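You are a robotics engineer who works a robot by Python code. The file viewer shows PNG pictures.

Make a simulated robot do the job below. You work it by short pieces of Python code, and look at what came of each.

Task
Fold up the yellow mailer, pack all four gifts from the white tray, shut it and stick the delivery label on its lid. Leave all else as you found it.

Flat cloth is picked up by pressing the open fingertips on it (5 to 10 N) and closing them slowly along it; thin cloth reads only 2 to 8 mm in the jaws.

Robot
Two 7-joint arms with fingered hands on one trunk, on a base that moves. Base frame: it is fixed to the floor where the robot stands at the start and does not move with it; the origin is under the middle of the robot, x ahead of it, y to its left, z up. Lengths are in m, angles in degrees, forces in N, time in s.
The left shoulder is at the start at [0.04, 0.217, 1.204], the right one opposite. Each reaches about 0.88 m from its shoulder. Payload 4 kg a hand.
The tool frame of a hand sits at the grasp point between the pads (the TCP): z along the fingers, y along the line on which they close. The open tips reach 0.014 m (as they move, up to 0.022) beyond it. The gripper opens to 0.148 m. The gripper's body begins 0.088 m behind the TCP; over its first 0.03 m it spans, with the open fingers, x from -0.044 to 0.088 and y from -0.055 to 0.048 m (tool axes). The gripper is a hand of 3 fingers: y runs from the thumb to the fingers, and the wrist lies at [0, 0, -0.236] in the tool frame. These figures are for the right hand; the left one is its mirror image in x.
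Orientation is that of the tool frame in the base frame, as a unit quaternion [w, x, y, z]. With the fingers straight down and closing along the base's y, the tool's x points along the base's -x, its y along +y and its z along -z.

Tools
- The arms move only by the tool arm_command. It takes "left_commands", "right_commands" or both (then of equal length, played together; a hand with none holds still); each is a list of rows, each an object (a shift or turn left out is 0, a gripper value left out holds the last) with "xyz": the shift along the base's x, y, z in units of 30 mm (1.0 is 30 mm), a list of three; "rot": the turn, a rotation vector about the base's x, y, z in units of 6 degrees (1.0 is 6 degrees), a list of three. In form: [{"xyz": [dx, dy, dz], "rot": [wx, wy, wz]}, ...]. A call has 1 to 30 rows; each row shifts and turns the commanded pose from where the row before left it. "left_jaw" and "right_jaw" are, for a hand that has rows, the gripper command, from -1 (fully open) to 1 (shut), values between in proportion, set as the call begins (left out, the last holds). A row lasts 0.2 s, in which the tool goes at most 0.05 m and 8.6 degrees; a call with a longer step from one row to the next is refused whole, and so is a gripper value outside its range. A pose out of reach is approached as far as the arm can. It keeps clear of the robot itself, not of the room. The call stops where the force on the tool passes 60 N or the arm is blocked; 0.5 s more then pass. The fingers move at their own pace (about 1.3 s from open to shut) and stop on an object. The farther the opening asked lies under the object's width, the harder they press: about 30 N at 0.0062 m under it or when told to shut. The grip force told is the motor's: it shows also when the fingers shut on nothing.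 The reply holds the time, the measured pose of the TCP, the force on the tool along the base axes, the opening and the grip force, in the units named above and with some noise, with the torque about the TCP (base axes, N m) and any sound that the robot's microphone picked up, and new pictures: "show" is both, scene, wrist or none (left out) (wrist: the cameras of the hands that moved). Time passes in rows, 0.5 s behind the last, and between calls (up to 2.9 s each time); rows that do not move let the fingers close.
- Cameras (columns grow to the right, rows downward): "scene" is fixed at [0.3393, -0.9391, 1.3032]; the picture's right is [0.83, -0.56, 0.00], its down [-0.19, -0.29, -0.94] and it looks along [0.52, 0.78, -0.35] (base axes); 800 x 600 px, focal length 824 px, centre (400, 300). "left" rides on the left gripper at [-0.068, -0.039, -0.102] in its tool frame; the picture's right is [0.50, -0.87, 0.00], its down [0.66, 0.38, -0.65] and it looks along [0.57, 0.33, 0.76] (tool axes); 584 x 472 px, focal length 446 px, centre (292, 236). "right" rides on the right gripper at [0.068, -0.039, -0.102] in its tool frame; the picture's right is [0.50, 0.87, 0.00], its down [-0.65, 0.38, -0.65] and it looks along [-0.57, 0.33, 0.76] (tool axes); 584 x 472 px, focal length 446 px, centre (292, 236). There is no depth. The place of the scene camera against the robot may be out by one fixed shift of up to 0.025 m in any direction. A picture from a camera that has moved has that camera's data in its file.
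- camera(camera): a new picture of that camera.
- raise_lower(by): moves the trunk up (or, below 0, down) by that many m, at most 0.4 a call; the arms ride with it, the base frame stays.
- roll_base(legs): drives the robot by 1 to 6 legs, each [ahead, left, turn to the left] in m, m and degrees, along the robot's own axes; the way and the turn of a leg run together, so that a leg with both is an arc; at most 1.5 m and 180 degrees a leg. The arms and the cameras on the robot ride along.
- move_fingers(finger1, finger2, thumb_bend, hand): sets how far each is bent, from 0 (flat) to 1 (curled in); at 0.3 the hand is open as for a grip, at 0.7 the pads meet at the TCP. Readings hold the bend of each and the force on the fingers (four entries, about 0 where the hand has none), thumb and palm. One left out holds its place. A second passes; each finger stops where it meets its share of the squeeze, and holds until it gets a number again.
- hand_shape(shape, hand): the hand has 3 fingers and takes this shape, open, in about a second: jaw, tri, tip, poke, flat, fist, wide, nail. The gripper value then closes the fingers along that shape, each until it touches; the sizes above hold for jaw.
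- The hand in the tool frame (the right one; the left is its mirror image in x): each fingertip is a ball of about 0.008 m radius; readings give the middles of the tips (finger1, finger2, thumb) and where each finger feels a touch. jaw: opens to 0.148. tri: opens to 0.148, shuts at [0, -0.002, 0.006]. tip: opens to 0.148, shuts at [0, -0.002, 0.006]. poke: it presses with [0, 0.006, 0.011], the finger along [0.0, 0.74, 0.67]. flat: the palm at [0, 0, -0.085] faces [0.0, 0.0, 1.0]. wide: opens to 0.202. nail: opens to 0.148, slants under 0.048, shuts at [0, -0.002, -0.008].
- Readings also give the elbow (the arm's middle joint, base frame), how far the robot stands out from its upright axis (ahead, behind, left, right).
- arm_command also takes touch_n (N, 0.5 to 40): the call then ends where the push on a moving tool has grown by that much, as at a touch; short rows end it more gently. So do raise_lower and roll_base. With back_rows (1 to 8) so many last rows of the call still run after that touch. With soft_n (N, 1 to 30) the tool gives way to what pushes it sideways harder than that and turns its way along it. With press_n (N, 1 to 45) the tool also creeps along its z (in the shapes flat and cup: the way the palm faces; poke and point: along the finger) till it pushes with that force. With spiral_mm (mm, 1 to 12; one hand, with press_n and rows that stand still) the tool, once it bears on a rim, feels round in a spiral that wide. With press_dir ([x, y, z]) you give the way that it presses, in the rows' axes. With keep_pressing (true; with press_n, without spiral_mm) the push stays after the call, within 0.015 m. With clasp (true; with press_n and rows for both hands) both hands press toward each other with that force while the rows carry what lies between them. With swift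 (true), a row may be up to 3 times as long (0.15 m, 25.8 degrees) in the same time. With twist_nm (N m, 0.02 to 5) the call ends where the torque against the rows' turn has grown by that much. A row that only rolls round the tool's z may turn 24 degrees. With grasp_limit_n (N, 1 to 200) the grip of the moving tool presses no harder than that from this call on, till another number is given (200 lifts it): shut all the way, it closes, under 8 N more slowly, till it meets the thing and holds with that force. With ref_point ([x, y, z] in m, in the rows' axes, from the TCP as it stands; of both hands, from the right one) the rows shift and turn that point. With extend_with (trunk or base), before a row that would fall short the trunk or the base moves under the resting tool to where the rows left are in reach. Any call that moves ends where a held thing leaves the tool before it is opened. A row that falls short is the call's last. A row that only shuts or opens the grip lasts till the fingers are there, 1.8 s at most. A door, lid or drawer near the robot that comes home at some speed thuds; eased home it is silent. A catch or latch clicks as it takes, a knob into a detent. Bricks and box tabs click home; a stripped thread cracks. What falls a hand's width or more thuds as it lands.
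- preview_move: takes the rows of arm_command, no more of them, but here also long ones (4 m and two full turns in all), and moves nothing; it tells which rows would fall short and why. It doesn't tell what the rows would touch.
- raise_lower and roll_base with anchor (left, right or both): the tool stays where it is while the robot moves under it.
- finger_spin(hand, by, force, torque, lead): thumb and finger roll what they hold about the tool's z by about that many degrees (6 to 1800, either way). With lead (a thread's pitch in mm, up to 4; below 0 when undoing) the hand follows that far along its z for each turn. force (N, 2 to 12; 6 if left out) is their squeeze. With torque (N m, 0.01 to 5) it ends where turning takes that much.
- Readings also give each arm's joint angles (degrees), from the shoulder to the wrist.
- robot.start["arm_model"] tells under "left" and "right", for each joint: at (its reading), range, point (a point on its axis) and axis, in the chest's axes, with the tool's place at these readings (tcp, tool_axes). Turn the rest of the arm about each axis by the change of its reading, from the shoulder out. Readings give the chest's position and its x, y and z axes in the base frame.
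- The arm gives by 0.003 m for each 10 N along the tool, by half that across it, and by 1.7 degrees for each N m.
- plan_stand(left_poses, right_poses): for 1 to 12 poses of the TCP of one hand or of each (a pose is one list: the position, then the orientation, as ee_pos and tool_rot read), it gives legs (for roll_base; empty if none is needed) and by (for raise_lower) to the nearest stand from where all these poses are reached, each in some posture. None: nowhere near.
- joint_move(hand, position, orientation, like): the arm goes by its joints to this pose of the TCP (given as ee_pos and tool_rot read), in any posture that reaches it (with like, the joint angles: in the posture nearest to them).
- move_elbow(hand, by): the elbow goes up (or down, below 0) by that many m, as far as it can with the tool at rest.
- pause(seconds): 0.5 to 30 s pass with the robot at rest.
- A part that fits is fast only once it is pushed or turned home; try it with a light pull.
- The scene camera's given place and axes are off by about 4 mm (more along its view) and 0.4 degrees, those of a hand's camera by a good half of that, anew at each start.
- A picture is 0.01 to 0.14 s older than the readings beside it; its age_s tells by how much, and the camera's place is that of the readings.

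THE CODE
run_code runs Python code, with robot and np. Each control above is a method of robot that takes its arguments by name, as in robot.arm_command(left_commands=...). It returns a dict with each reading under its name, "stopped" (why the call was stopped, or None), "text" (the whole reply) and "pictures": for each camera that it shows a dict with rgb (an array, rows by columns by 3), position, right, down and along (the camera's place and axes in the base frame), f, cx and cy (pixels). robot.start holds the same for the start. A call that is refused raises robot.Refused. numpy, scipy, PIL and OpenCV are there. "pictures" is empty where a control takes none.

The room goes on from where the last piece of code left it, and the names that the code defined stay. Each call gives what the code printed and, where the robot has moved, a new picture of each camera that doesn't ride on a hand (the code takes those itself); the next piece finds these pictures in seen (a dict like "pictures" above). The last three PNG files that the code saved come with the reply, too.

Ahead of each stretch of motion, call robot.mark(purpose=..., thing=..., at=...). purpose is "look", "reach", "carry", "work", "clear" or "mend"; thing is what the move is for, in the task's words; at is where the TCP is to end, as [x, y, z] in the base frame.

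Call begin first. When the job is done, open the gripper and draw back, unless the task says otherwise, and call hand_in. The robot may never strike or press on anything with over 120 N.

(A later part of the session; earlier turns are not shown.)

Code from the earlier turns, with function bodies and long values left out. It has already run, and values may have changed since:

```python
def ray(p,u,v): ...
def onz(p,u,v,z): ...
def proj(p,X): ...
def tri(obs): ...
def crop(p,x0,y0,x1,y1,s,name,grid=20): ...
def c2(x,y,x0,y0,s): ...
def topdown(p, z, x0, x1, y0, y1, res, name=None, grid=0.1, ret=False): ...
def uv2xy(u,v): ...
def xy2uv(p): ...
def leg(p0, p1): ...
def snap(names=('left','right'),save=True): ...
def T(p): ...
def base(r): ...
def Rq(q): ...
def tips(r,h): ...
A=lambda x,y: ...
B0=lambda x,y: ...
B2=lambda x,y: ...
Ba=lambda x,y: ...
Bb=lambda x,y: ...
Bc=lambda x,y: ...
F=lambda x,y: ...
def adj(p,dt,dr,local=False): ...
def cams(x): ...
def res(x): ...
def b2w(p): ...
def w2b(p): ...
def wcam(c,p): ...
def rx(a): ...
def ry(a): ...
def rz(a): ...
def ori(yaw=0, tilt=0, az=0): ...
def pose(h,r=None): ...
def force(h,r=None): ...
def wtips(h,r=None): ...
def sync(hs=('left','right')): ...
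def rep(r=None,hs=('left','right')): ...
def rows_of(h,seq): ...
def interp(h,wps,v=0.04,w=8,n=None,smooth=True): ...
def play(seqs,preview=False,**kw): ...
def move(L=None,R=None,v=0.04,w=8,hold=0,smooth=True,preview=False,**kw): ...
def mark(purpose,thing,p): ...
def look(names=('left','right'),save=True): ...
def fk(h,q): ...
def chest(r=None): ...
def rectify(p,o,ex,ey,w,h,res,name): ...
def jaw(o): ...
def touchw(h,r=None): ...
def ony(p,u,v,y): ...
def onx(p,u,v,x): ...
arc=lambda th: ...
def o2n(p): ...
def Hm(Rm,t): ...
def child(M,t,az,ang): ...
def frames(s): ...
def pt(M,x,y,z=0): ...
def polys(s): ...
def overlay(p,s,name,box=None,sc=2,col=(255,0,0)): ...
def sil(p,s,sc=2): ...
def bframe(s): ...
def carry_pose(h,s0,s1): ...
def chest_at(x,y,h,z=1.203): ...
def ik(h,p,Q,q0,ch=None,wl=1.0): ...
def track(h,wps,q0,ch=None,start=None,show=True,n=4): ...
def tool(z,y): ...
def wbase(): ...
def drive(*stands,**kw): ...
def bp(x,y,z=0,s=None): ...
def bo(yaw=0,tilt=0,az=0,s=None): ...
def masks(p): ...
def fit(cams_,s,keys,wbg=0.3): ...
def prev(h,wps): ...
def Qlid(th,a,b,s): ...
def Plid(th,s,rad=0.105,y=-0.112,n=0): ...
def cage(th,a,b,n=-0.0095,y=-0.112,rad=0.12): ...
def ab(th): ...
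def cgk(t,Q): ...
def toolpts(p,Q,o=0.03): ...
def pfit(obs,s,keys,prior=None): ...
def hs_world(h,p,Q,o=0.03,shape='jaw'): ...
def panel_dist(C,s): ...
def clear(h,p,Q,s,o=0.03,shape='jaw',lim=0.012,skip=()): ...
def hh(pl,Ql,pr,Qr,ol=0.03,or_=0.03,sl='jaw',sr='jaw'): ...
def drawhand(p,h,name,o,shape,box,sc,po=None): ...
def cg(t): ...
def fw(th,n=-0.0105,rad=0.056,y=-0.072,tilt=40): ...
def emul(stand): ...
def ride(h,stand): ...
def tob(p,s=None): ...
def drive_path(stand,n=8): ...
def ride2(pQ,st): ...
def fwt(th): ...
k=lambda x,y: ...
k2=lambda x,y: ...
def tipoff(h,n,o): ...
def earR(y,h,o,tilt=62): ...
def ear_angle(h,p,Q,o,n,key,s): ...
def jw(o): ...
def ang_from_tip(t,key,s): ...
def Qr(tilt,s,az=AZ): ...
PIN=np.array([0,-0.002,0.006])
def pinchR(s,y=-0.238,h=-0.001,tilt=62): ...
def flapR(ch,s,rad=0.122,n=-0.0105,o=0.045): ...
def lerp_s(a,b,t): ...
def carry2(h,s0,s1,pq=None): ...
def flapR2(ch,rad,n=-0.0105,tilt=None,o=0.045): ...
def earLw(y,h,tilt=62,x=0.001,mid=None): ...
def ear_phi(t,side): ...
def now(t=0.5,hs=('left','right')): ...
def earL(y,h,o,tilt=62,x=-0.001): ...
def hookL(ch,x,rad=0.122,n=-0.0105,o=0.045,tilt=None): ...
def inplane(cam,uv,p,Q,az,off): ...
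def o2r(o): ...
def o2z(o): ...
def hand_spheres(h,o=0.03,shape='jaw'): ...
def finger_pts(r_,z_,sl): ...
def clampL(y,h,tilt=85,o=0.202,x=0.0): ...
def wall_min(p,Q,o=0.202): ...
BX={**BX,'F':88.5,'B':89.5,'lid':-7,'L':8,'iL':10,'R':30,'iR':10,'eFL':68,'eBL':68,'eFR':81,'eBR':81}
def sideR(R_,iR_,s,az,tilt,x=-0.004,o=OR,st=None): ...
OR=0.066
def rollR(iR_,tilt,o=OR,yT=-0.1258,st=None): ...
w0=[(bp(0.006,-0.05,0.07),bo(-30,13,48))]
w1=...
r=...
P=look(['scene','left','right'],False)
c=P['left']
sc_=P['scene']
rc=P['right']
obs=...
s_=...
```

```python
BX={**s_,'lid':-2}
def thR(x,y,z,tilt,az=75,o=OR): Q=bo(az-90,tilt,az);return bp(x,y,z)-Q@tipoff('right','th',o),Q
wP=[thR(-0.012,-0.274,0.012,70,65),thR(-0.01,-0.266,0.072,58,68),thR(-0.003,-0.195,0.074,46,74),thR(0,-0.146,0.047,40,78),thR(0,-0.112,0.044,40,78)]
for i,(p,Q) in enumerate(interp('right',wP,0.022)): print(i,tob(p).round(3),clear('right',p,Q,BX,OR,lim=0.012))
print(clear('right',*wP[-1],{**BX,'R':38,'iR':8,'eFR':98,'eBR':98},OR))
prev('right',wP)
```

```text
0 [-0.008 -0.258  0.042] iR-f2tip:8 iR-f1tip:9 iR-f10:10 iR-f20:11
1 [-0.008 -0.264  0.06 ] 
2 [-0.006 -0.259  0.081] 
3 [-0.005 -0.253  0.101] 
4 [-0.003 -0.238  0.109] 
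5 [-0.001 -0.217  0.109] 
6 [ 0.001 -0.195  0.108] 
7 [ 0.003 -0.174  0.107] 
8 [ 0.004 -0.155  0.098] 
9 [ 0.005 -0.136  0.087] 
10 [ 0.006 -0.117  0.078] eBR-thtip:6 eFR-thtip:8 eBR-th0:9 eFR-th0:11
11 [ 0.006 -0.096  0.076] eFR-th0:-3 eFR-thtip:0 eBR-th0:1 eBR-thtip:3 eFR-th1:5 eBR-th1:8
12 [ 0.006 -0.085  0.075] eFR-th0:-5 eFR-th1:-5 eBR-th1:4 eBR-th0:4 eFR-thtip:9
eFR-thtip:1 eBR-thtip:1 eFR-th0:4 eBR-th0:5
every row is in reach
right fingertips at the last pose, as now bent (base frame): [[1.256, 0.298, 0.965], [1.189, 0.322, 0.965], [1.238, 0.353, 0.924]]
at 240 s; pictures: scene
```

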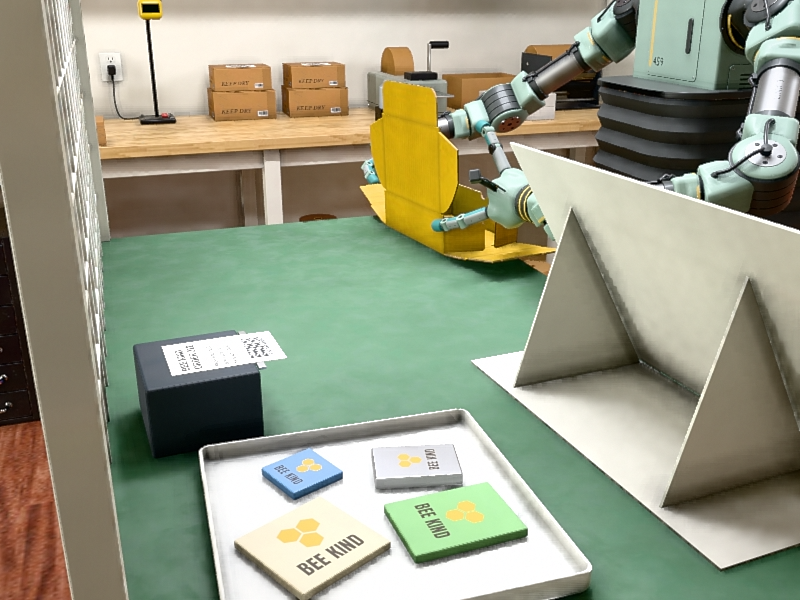

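```python
def pinR(x,y,z,tilt,az=75): Q=bo(az-90,tilt,az);return bp(x,y,z)-Q@PIN,Q
wP1=[thR(-0.012,-0.274,0.012,70,65),thR(-0.01,-0.262,0.07,56,68)]
wP2=[pinR(-0.003,-0.19,0.085,38,78),pinR(0.0007,-0.152,0.048,29,86),pinR(0.0007,-0.135,0.042,28,88),pinR(0.0007,-0.1175,0.042,28,88)]
print(clear('right',*wP2[1],BX,0.0),'|',clear('right',*wP2[-1],{**BX,'R':38,'iR':8,'eFR':96,'eBR':96},0.0))
mark('mend','right ears of the yellow mailer',wP2[-1][0])
r=move(R=wP1,v=0.028)
r=move(R=wP2,v=0.018,right_jaw=jw(0.002))
rep();print([tob(t).round(4) for t in wtips('left')],[tob(t).round(4) for t in wtips('right')])
P=look(['scene','left','right'],False)
S6={**BX,'R':38,'iR':8,'eFR':96,'eBR':96}
overlay(P['scene'],S6,'a.png',(280,60,600,300),3)
overlay(P['left'],S6,'c.png',None,1.5)
overlay(P['right'],S6,'b.png',None,1.5)
```

```text
eBR-f2tip:6 eBR-f20:6 eFR-f10:8 eFR-f1tip:9 eFR-f11:9 eBR-f21:10 eBR-f1tip:12 | eFR-f11:-9 eBR-f21:-7 eFR-f10:-7 eBR-f20:-6 eFR-f1tip:-3 eBR-f2tip:-3 iR-th2:2 iR-th1:4 sR-th1:4 R-th1:5 eBR-f1tip:5 sR-th2:6 eFR-f2tip:6 eBR-f10:7 eFR-f20:8 eBR-thtip:8 R-th0:8 eFR-thtip:9 R-th2:10 eBR-th0:12 eFR-th0:12
L p [0.0502 0.2881 0.9837] z [ 0.14 -0.99 -0.08] y [-0.01  0.08 -1.  ] F [-0.   0.4  0.5] M [0.01 0.02 0.  ] open 0.1602 grip 2.0 fingers [0.21, 0.15, 0.0] ff [2.2, 2.1, 0.1, 0.1, 0.0, 0.1]
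   tips [[0.1277, 0.302, 0.9359], [-0.037, 0.2833, 0.9354], [0.0508, 0.2919, 1.0928]] elbow [-0.244  0.624  1.058] q [40.0, 43.1, -51.0, 77.3, -51.4, 63.9, -113.0]
R p [0.0744 0.0667 0.9287] z [-0.05  0.48 -0.88] y [-0.08  0.87  0.48] F [ 0.  -0.8  1. ] M [0.04 0.02 0.01] open 0.0 grip 0.0 wide [0.7, 0.69, 0.7] ff [0.5, 0.3, 0.0, 0.0, 0.0, 0.0]
   tips [[0.0678, 0.0727, 0.925], [0.083, 0.075, 0.9263], [0.0744, 0.0634, 0.9194]] elbow [-0.17  -0.174  1.123] q [63.4, 24.5, -60.4, 68.3, 117.0, -99.5, -32.3]
t | 244.8 | chest | [-0.496  0.189  1.262] | left_touch: [[-0.072, 0.0461, -0.0036], [0.0789, 0.0474, -0.0045], -] | right_touch: [[0.0213, 0.0197, -0.0026], -, -] | right joints allow a turn about the tool's z of: [240.0, -150.0]
[array([0.0839, 0.1097, 0.0505]), array([-0.0818,  0.1122,  0.05  ]), array([0.0064, 0.1115, 0.2074])] [array([-0.0048, -0.1102,  0.0424]), array([ 0.0106, -0.1098,  0.0436]), array([ 0.0005, -0.1204,  0.0368])]
at 245 s; pictures: scene, a.png, c.png, b.png
```

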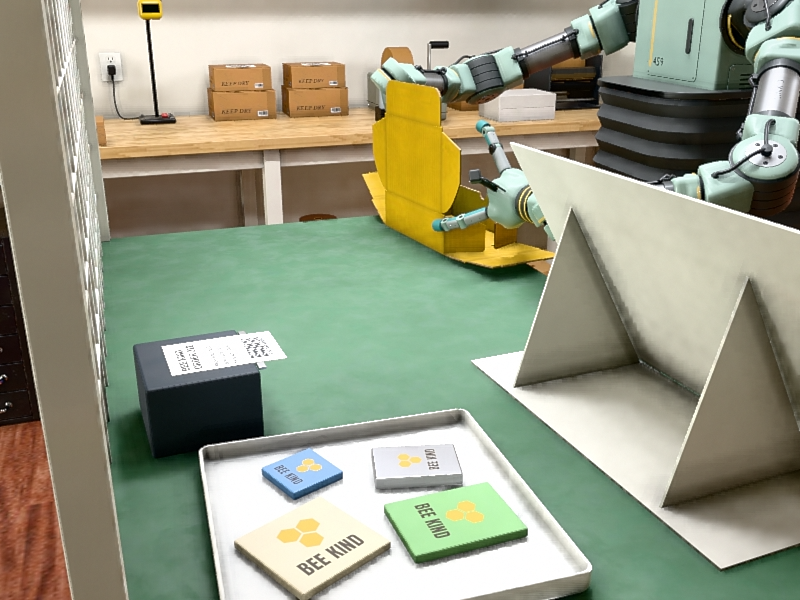

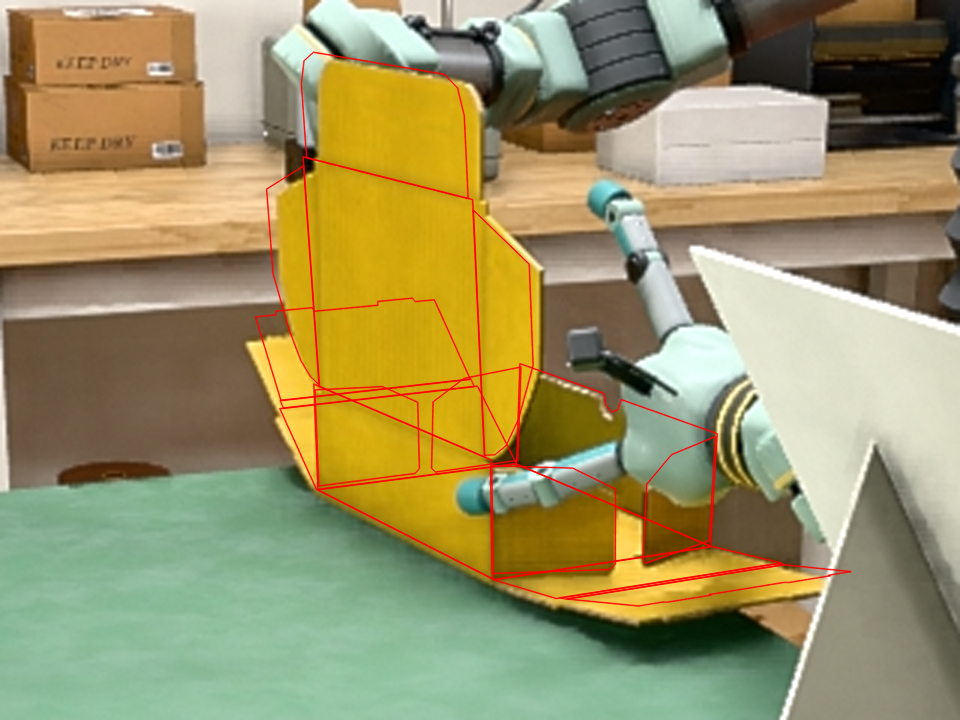

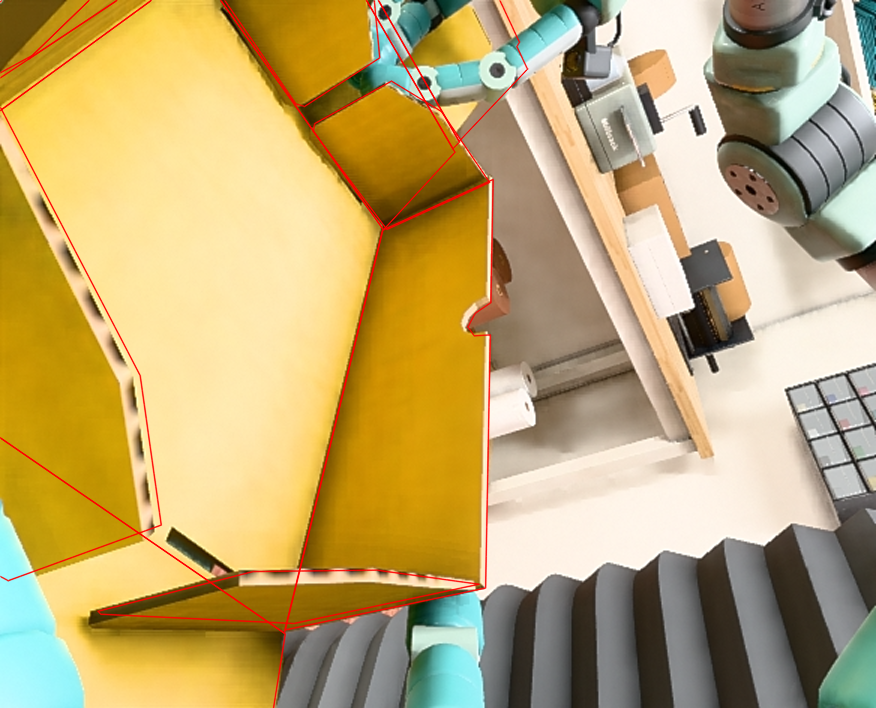

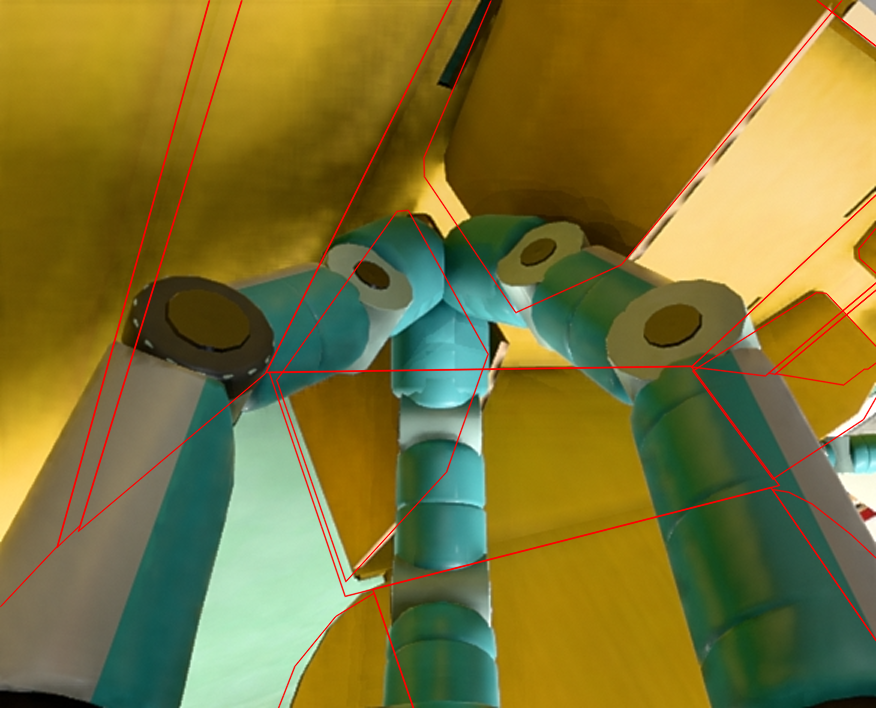

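```python
crop(P['scene'],350,160,570,280,4.5,'c.png',10)
sc_=P['scene'];c=P['left']
obs=[(sc_,'iR',0.066,0.068,(362.3,174.3)),(sc_,'R',0.069,0.0745,(371.3,200.5)),(c,'base',-0.074,-0.115,(256,151.5)),(c,'F',0.068,0.114,(326.5,120)),(c,'F',0.068,-0.114,(321,392)),(c,'base',-0.0745,0.115,(190,420.5)),
(sc_,'base',0.075,-0.115,(385.5,224)),(sc_,'base',0.075,0.115,(443.5,254))]
s_=pfit(obs,{**S6},['x','y','yaw','F','R','iR']);print(s_)
BX={**s_,'B':90,'lid':0,'eFR':85,'eBR':85,'L':0,'iL':2}
ph1=[(BX['R'],BX['iR'],0.048,68,75),(39,11,0.047,69,74),(48,16,0.046,71,72),(58,21,0.045,74,69),(68,25,0.044,78,66),(78,28,0.043,82,63),(88,32,0.042,86,60)]
W1=[sideR(*a,o=OR)[:2] for a in ph1]
wQ1=[pinR(0,-0.145,0.062,31,86)]
wQ2=[(bp(-0.005,-0.2,0.125),bo(-14,45,76)),(bp(-0.012,-0.268,0.122),bo(-20,60,70)),(bp(-0.018,-0.285,0.07),bo(-22,71,68)),(bp(-0.014,-0.27,0.024),bo(-22,75,68)),(W1[0][0]+[0,0,-0.008],W1[0][1])]
for i,(p,Q) in enumerate(interp('right',wQ1+wQ2,0.028)): print(i,tob(p).round(3),clear('right',p,Q,BX,OR if i>2 else 0.02*i,lim=0.014))
prev('right',wQ1+wQ2+W1)
```

```text
res [-0.4 -0.1  0.2  0.1 -1.   1.   1.9 -0.7  1.8 -1.1 -0.6  1.2 -0.6 -1.3 -0.  -1.2]
{'x': 0.0584, 'y': 0.1829, 'yaw': 7.1996, 'B': 88.2149, 'F': 89.0868, 'lid': -2, 'eFR': 96, 'eBR': 96, 'R': 26.7519, 'iR': 9.1782, 'eFL': 67.1217, 'eBL': 63.6977, 'L': 6.2023, 'iL': 5.3674, 'z': 0.884, 'roll': 0.7104, 'pitch': 0}
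0 [ 0.001 -0.129  0.056] eFR-f1tip:-6 eFR-f10:-6 eBR-f2tip:-5 eBR-f20:-5 eBR-f21:-2 eFR-f11:-2 eBR-f1tip:3 eBR-thtip:5 eFR-f2tip:5 eFR-thtip:6 eBR-f10:6 eFR-f20:8 eBR-th0:9 eFR-th0:9
1 [-0.    -0.149  0.071] iR-th2:9 iR-th1:9 iR-th0:13
2 [-0.002 -0.167  0.09 ] iR-th1:5 iR-th2:8 iR-th0:8
3 [-0.004 -0.185  0.109] iR-th1:0 iR-th0:3 iR-thtip:10
4 [-0.005 -0.204  0.125] iR-th0:11 iR-thtip:12
5 [-0.008 -0.23   0.124] iR-thtip:13
6 [-0.011 -0.256  0.123] 
7 [-0.013 -0.272  0.109] 
8 [-0.016 -0.28   0.085] 
9 [-0.017 -0.282  0.06 ] iR-f1tip:11 iR-f10:13
10 [-0.015 -0.274  0.035] iR-f10:13
11 [-0.011 -0.257  0.021] iR-f11:12 iR-f10:13
12 [-0.008 -0.244  0.018] iR-f11:7 iR-f10:8 iR-f1tip:11
every row is in reach
right fingertips at the last pose, as now bent (base frame): [[1.249, 0.353, 0.984], [1.236, 0.356, 0.984], [1.244, 0.359, 0.974]]
at 245 s; pictures: scene, c.png
```

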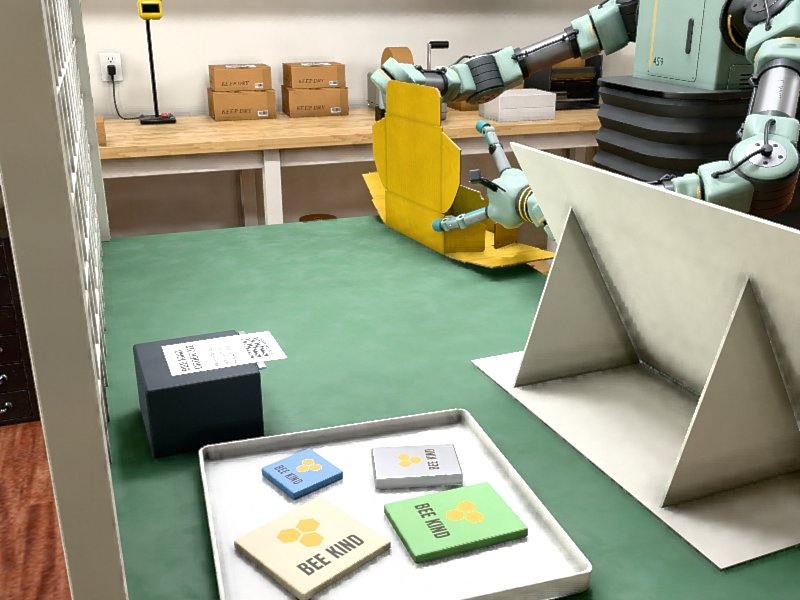

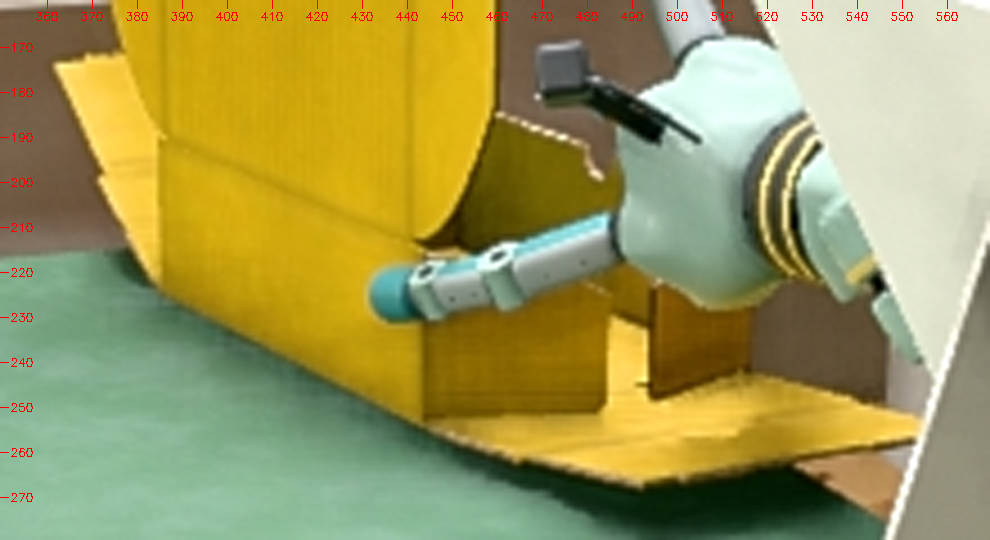

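```python
BX={**BX,'R':28,'iR':8}
ph1=[(28,8,0.05,68,76),(37,11,0.048,69,75),(47,16,0.046,71,73),(58,21,0.044,74,70),(68,25,0.043,78,67),(78,28,0.042,82,63),(88,32,0.042,86,60)]
W1=[sideR(*a,o=OR)[:2] for a in ph1]
wQ1=[pinR(0,-0.143,0.068,30,86)]
wQ2=[(bp(-0.004,-0.19,0.132),bo(-12,42,78)),(bp(-0.012,-0.268,0.125),bo(-20,60,70)),(bp(-0.018,-0.287,0.07),bo(-22,71,68)),(bp(-0.014,-0.273,0.022),bo(-22,76,68)),(W1[0][0]+[0,0,-0.006],W1[0][1])]
mark('reach','right side wall of the yellow mailer',wQ2[-1][0])
r=move(R=wQ1,v=0.02,smooth=False)
r=move(R=wQ2,v=0.03,right_jaw=jw(OR))
rep();print([tob(t).round(4) for t in wtips('left')],[tob(t).round(4) for t in wtips('right')])
P=look(['scene','left','right'],False)
overlay(P['scene'],BX,'a.png',(280,60,600,300),3)
overlay(P['left'],BX,'c.png',None,1.5)
overlay(P['right'],BX,'b.png',None,1.5)
```

```text
L p [0.05   0.2872 0.9837] z [ 0.14 -0.99 -0.08] y [-0.01  0.08 -1.  ] F [ 0.4  0.1 -0.3] M [-0.03  0.04  0.03] open 0.1602 grip 1.6 fingers [0.21, 0.15, 0.0] ff [2.4, 2.2, 0.0, 0.0, 0.0, 0.0]
   tips [[0.1275, 0.3011, 0.9359], [-0.0367, 0.2834, 0.936], [0.0506, 0.2911, 1.0928]] elbow [-0.245  0.622  1.059] q [40.0, 43.0, -51.0, 77.2, -51.4, 63.9, -113.0]
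R p [ 0.0817 -0.0625  0.9021] z [ 0.25  0.94 -0.23] y [0.07 0.22 0.97] F [-0.1 -0.3  0.3] M [-0.03  0.03 -0.01] open 0.065 grip 0.0 wide [0.52, 0.52, 0.52] ff [0.0, 0.0, 0.1, 0.0, 0.0, 0.0]
   tips [[0.0498, -0.043, 0.9203], [0.1186, -0.0614, 0.9199], [0.0807, -0.0666, 0.8608]] elbow [-0.234 -0.194  1.041] q [43.6, 26.1, -16.7, 35.0, 141.5, -106.8, -67.6]
t | 250.0 | chest | [-0.496  0.188  1.261] | left_touch: [[-0.0713, 0.0469, -0.0035], [0.079, 0.0476, -0.0049], -] | right joints allow a turn about the tool's z of: [250.0, -110.0]
[array([0.0834, 0.1093, 0.0505]), array([-0.0818,  0.1123,  0.0506]), array([0.0058, 0.1109, 0.2074])] [array([-0.0368, -0.2226,  0.0391]), array([ 0.0291, -0.2495,  0.039 ]), array([-0.0091, -0.2506, -0.0201])]
at 250 s; pictures: scene, a.png, c.png, b.png
```

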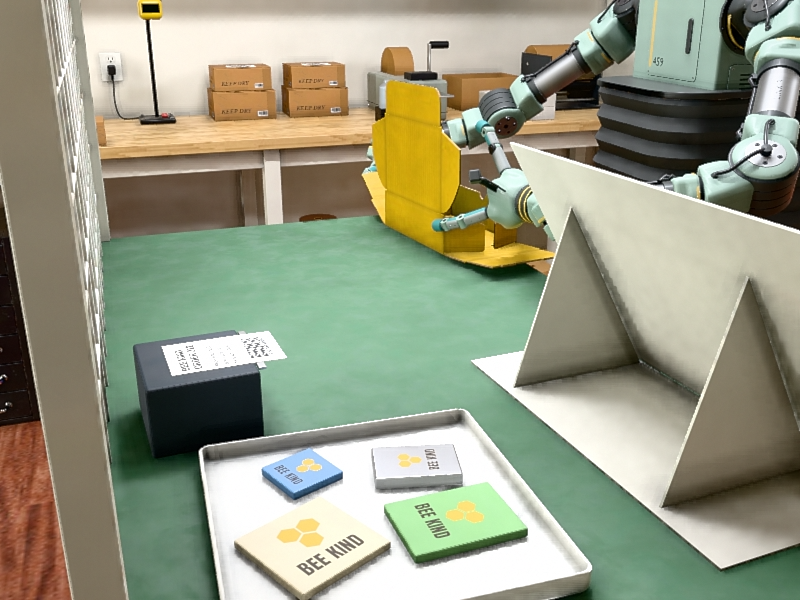

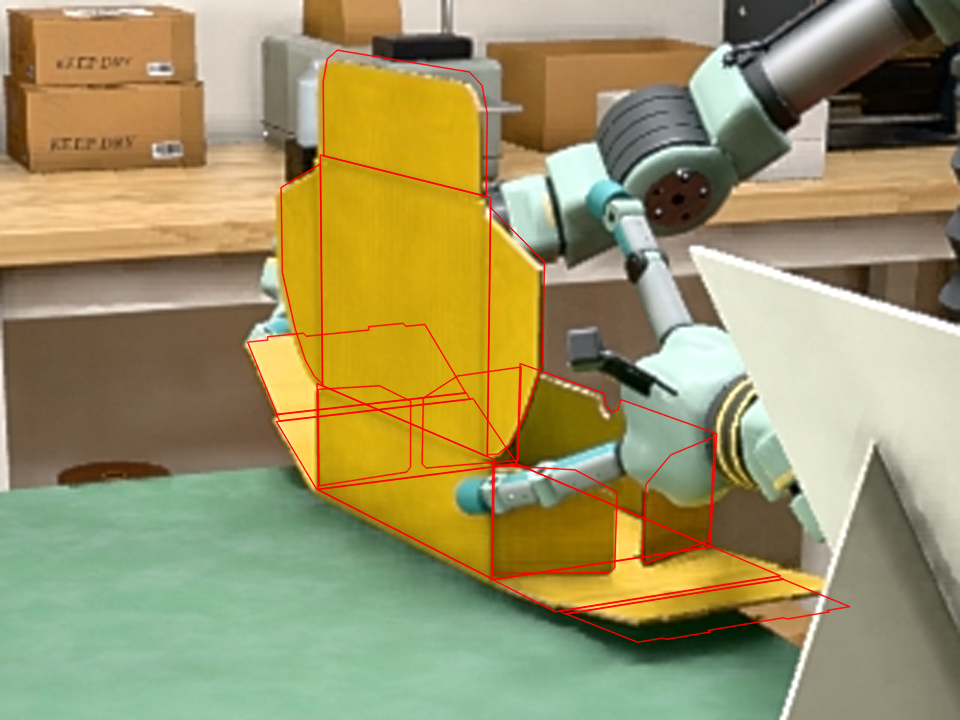

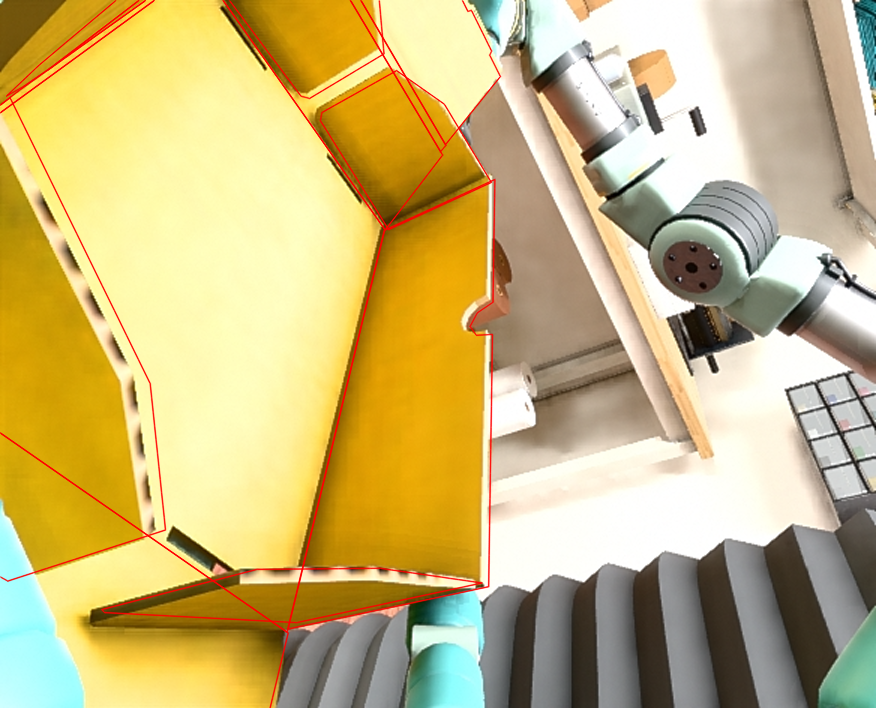

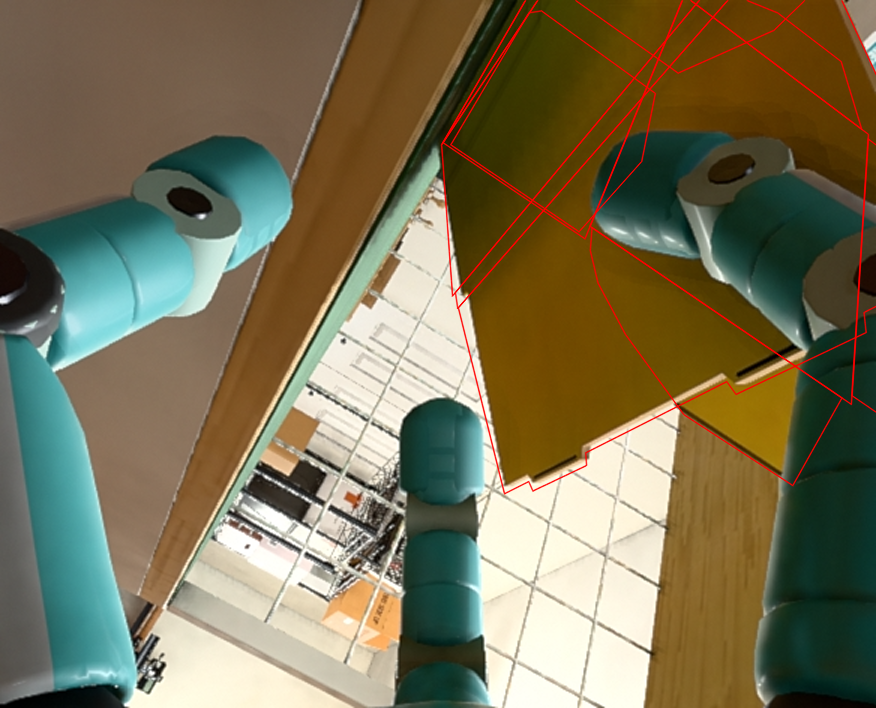

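```python
mark('work','right side wall of the yellow mailer',W1[-1][0])
r=move(R=W1[:5],v=0.012)
rep();print([tob(t).round(4) for t in wtips('left')],[tob(t).round(4) for t in wtips('right')])
P=look(['scene','left','right'],False)
S6={**BX,'R':68,'iR':25,'eFR':88,'eBR':88}
overlay(P['scene'],S6,'a.png',(280,60,600,300),3)
overlay(P['left'],S6,'c.png',None,1.5)
overlay(P['right'],S6,'b.png',None,1.5)
```

```text
L p [0.05   0.2874 0.9839] z [ 0.13 -0.99 -0.08] y [-0.01  0.08 -1.  ] F [-0.5  0.8 -0.7] M [-0.    0.01 -0.07] open 0.1601 grip 2.7 fingers [0.21, 0.15, 0.0] ff [2.2, 2.6, 0.0, 0.0, 0.0, 0.0]
   tips [[0.1278, 0.3023, 0.9373], [-0.0368, 0.2841, 0.9361], [0.0505, 0.2911, 1.093]] elbow [-0.243  0.625  1.06 ] q [40.1, 43.0, -51.1, 77.2, -51.5, 64.0, -113.1]
R p [0.0714 0.011  0.9776] z [ 0.08  0.92 -0.38] y [0.04 0.38 0.93] F [ 0.2 -0.6 -0.8] M [0.02 0.   0.03] open 0.0651 grip 0.1 wide [0.52, 0.52, 0.52] ff [0.6, 0.1, 0.0, 0.1, 0.0, 0.0]
   tips [[0.0378, 0.0273, 0.9939], [0.1078, 0.021, 0.9936], [0.0706, 0.0005, 0.9374]] elbow [-0.231 -0.205  1.052] q [45.5, 27.9, -25.5, 61.8, 136.5, -103.4, -46.4]
t | 252.9 | chest | [-0.496  0.188  1.261] | left_touch: [[-0.0715, 0.0467, -0.004], [0.0798, 0.0481, -0.005], -] | right_touch: [[0.0327, 0.0245, 0.0152], -, -] | right joints allow a turn about the tool's z of: [240.0, -160.0]
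[array([0.0838, 0.1104, 0.0519]), array([-0.0817,  0.113 ,  0.0507]), array([0.0057, 0.1109, 0.2076])] [array([-0.0399, -0.1504,  0.1117]), array([ 0.0288, -0.1655,  0.1117]), array([-0.0107, -0.1819,  0.0557])]
at 253 s; pictures: scene, a.png, c.png, b.png
```

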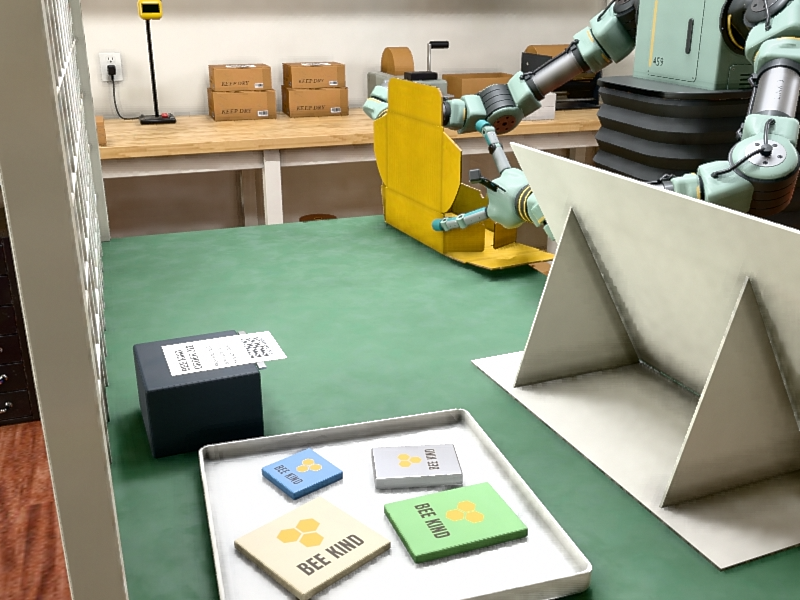

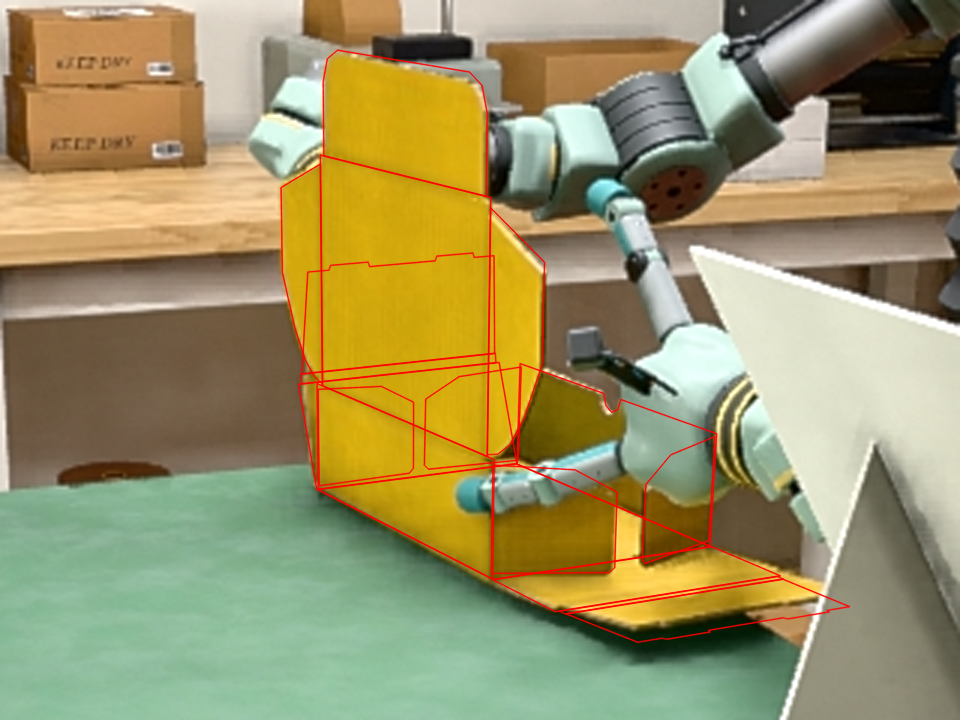

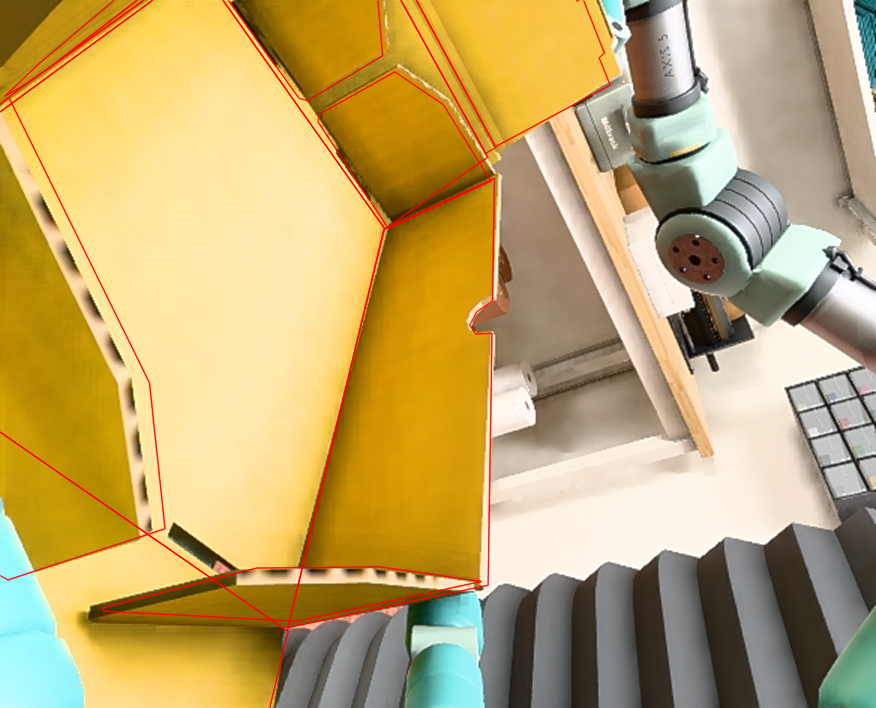

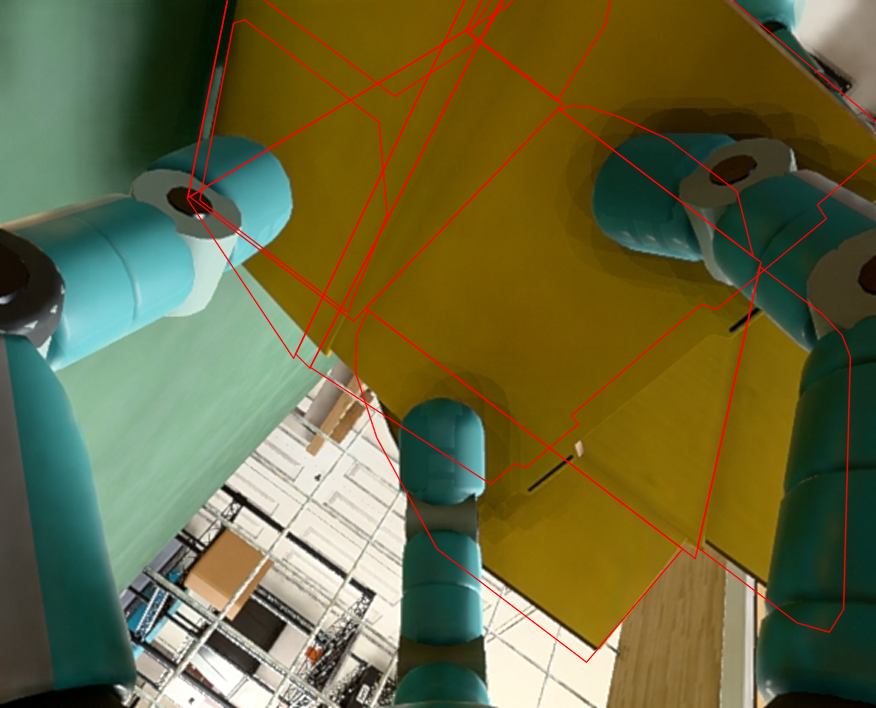

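```python
ph2=[(45,51),(60,41),(75,31),(90,21),(105,11),(120,2),(131,-3),(138,-5)]
W2=[rollR(*a,o=OR,yT=-0.1262)[:2] for a in ph2]
mark('work','right side wall of the yellow mailer',W2[2][0])
r=move(R=W1[5:]+W2[:3],v=0.01,w=6)
rep();print([tob(t).round(4) for t in wtips('left')],[tob(t).round(4) for t in wtips('right')])
P=look(['scene','left','right'],False)
S6={**BX,'R':90,'iR':75,'eFR':90,'eBR':90}
overlay(P['scene'],S6,'a.png',(280,60,600,300),3)
overlay(P['left'],S6,'c.png',None,1.5)
overlay(P['right'],S6,'b.png',None,1.5)
```

```text
L p [0.0492 0.288  0.9847] z [ 0.14 -0.99 -0.09] y [-0.01  0.09 -1.  ] F [-0.1  1.9 -0.3] M [ 0.11  0.07 -0.05] open 0.1605 grip 2.6 fingers [0.21, 0.14, 0.0] ff [2.4, 2.7, 0.0, 0.1, 0.0, 0.0]
   tips [[0.1267, 0.3032, 0.9372], [-0.0381, 0.2842, 0.9356], [0.0498, 0.2916, 1.0938]] elbow [-0.243  0.625  1.06 ] q [40.1, 43.1, -51.1, 77.2, -51.5, 64.0, -112.9]
R p [0.0649 0.0898 0.9702] z [-0.06  0.53 -0.85] y [-0.1   0.84  0.53] F [-0.6 -1.5  2.4] M [ 0.03  0.03 -0.01] open 0.0662 grip 0.0 wide [0.51, 0.52, 0.52] ff [1.8, 0.8, 0.0, 0.1, 0.1, 0.1]
   tips [[0.0254, 0.1068, 0.9769], [0.0969, 0.1149, 0.9763], [0.0692, 0.058, 0.9437]] elbow [-0.167 -0.161  1.112] q [60.8, 21.2, -48.3, 72.4, 118.3, -111.7, -23.9]
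t | 255.6 | chest | [-0.496  0.189  1.261] | left_touch: [[-0.0704, 0.0471, -0.0049], [0.0786, 0.0489, -0.007], -] | right_touch: [[0.0387, 0.0176, 0.0155], [-0.0377, 0.0172, 0.0155], -] | right joints allow a turn about the tool's z of: [230.0, -170.0]
[array([0.0828, 0.1114, 0.0519]), array([-0.083 ,  0.1132,  0.0502]), array([0.0051, 0.1115, 0.2084])] [array([-0.0423, -0.0702,  0.0938]), array([ 0.0296, -0.0711,  0.0932]), array([-0.0049, -0.1245,  0.0612])]
at 256 s; pictures: scene, a.png, c.png, b.png
```

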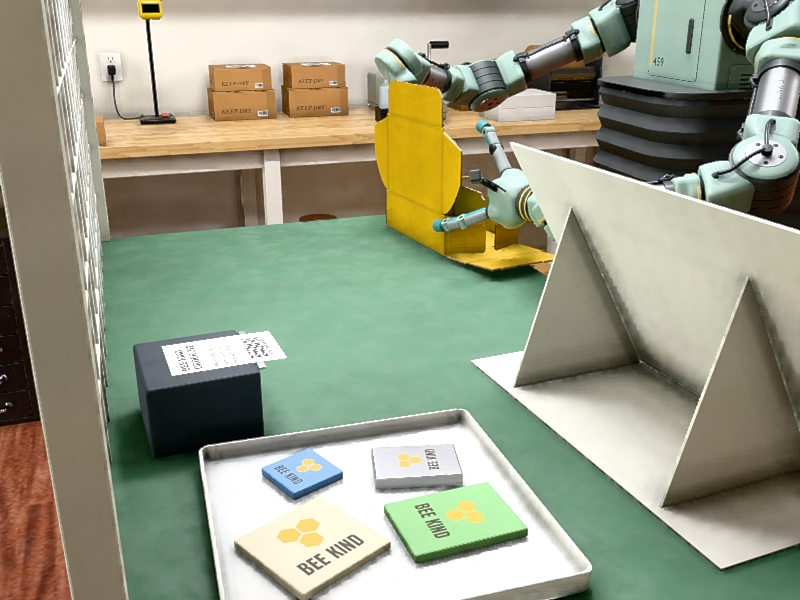

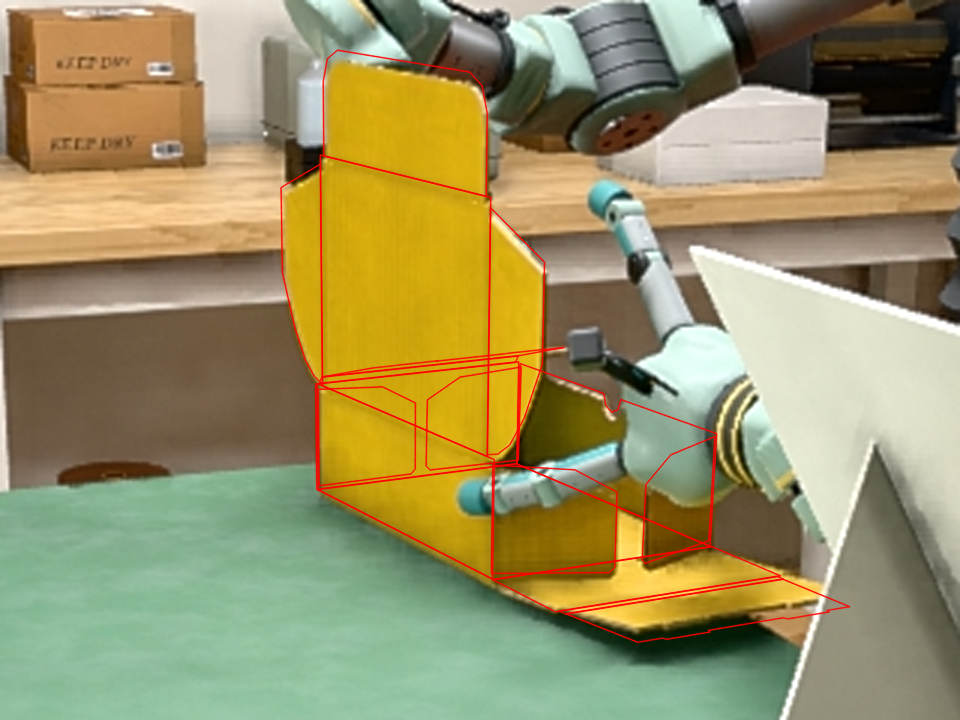

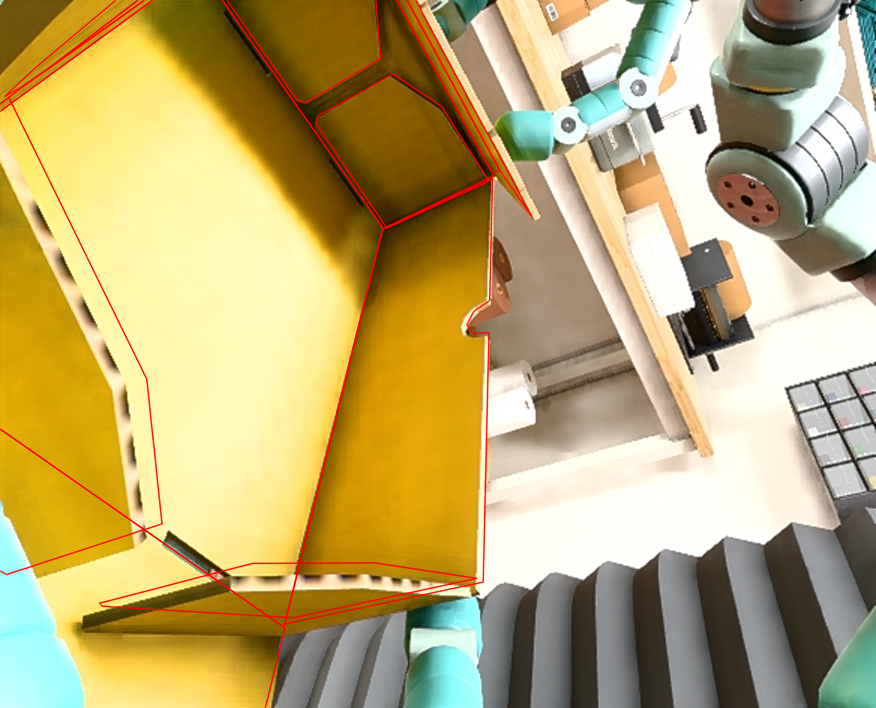

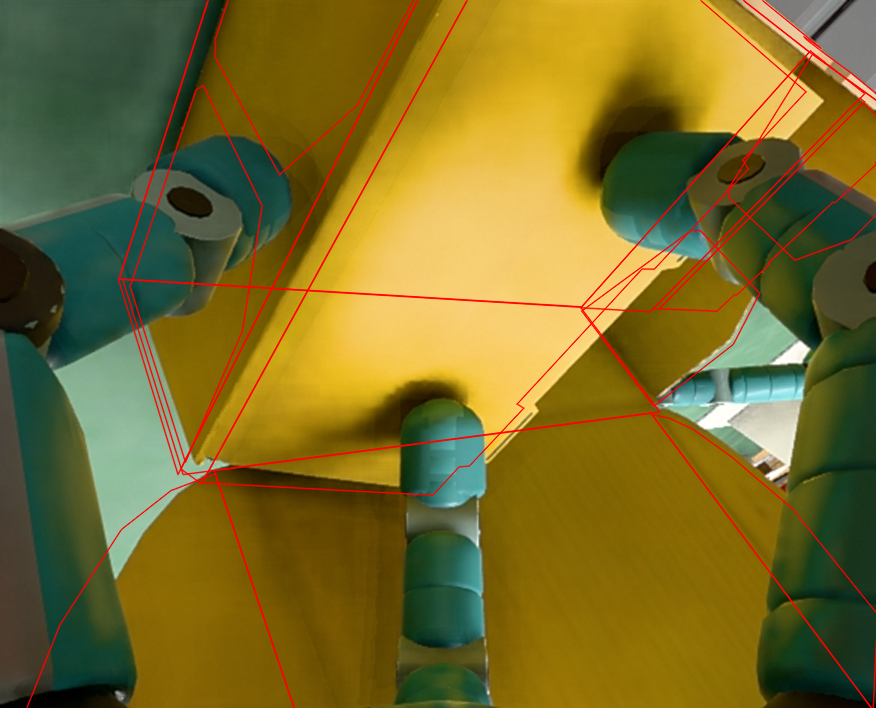

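```python
BX={**BX,'x':BX['x']-0.0003,'y':BX['y']+0.002}
W2=[rollR(*a,o=OR,yT=-0.1258)[:2] for a in ph2]
mark('work','right side wall of the yellow mailer',W2[-1][0])
r=move(R=W2[3:],v=0.008,w=6)
rep();print([tob(t).round(4) for t in wtips('left')],[tob(t).round(4) for t in wtips('right')])
P=look(['scene','left','right'],False)
S6={**BX,'R':90,'iR':138,'eFR':90,'eBR':90}
overlay(P['scene'],S6,'a.png',(280,60,600,300),3)
overlay(P['left'],S6,'c.png',None,1.5)
overlay(P['right'],S6,'b.png',None,1.5)
```

```text
L p [0.0494 0.2878 0.9836] z [ 0.14 -0.99 -0.08] y [-0.01  0.08 -1.  ] F [ 0.1  0.5 -0.4] M [-0.03  0.03 -0.03] open 0.1601 grip 2.1 fingers [0.21, 0.15, 0.0] ff [2.1, 2.3, 0.0, 0.0, 0.1, 0.0]
   tips [[0.1269, 0.3025, 0.936], [-0.0372, 0.284, 0.9357], [0.0501, 0.2919, 1.0927]] elbow [-0.241  0.622  1.055] q [40.1, 43.0, -51.1, 77.2, -51.5, 63.9, -113.0]
R p [0.0618 0.1011 0.9282] z [ 0.01 -0.08 -1.  ] y [-0.12  0.99 -0.08] F [0.4 1.7 2.4] M [ 0.09  0.09 -0.03] open 0.0657 grip 0.0 wide [0.52, 0.52, 0.52] ff [2.3, 0.0, 0.0, 0.0, 0.0, 0.1]
   tips [[0.024, 0.1172, 0.9202], [0.0938, 0.1258, 0.9206], [0.0674, 0.0599, 0.9259]] elbow [-0.132 -0.087  1.145] q [69.6, 10.7, -71.3, 72.1, 106.3, -124.1, -1.0]
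t | 257.8 | chest | [-0.497  0.189  1.263] | left_touch: [[-0.0723, 0.0463, -0.0041], [0.0787, 0.0491, -0.0065], -] | right_touch: [[0.0378, 0.0181, 0.0148], -, -] | right joints allow a turn about the tool's z of: [180.0, -180.0]
[array([0.083 , 0.1087, 0.0507]), array([-0.0821,  0.1109,  0.0503]), array([0.0054, 0.1098, 0.2073])] [array([-0.0423, -0.0624,  0.037 ]), array([ 0.028 , -0.0626,  0.0374]), array([-0.0065, -0.1246,  0.0434])]
at 258 s; pictures: scene, a.png, c.png, b.png
```

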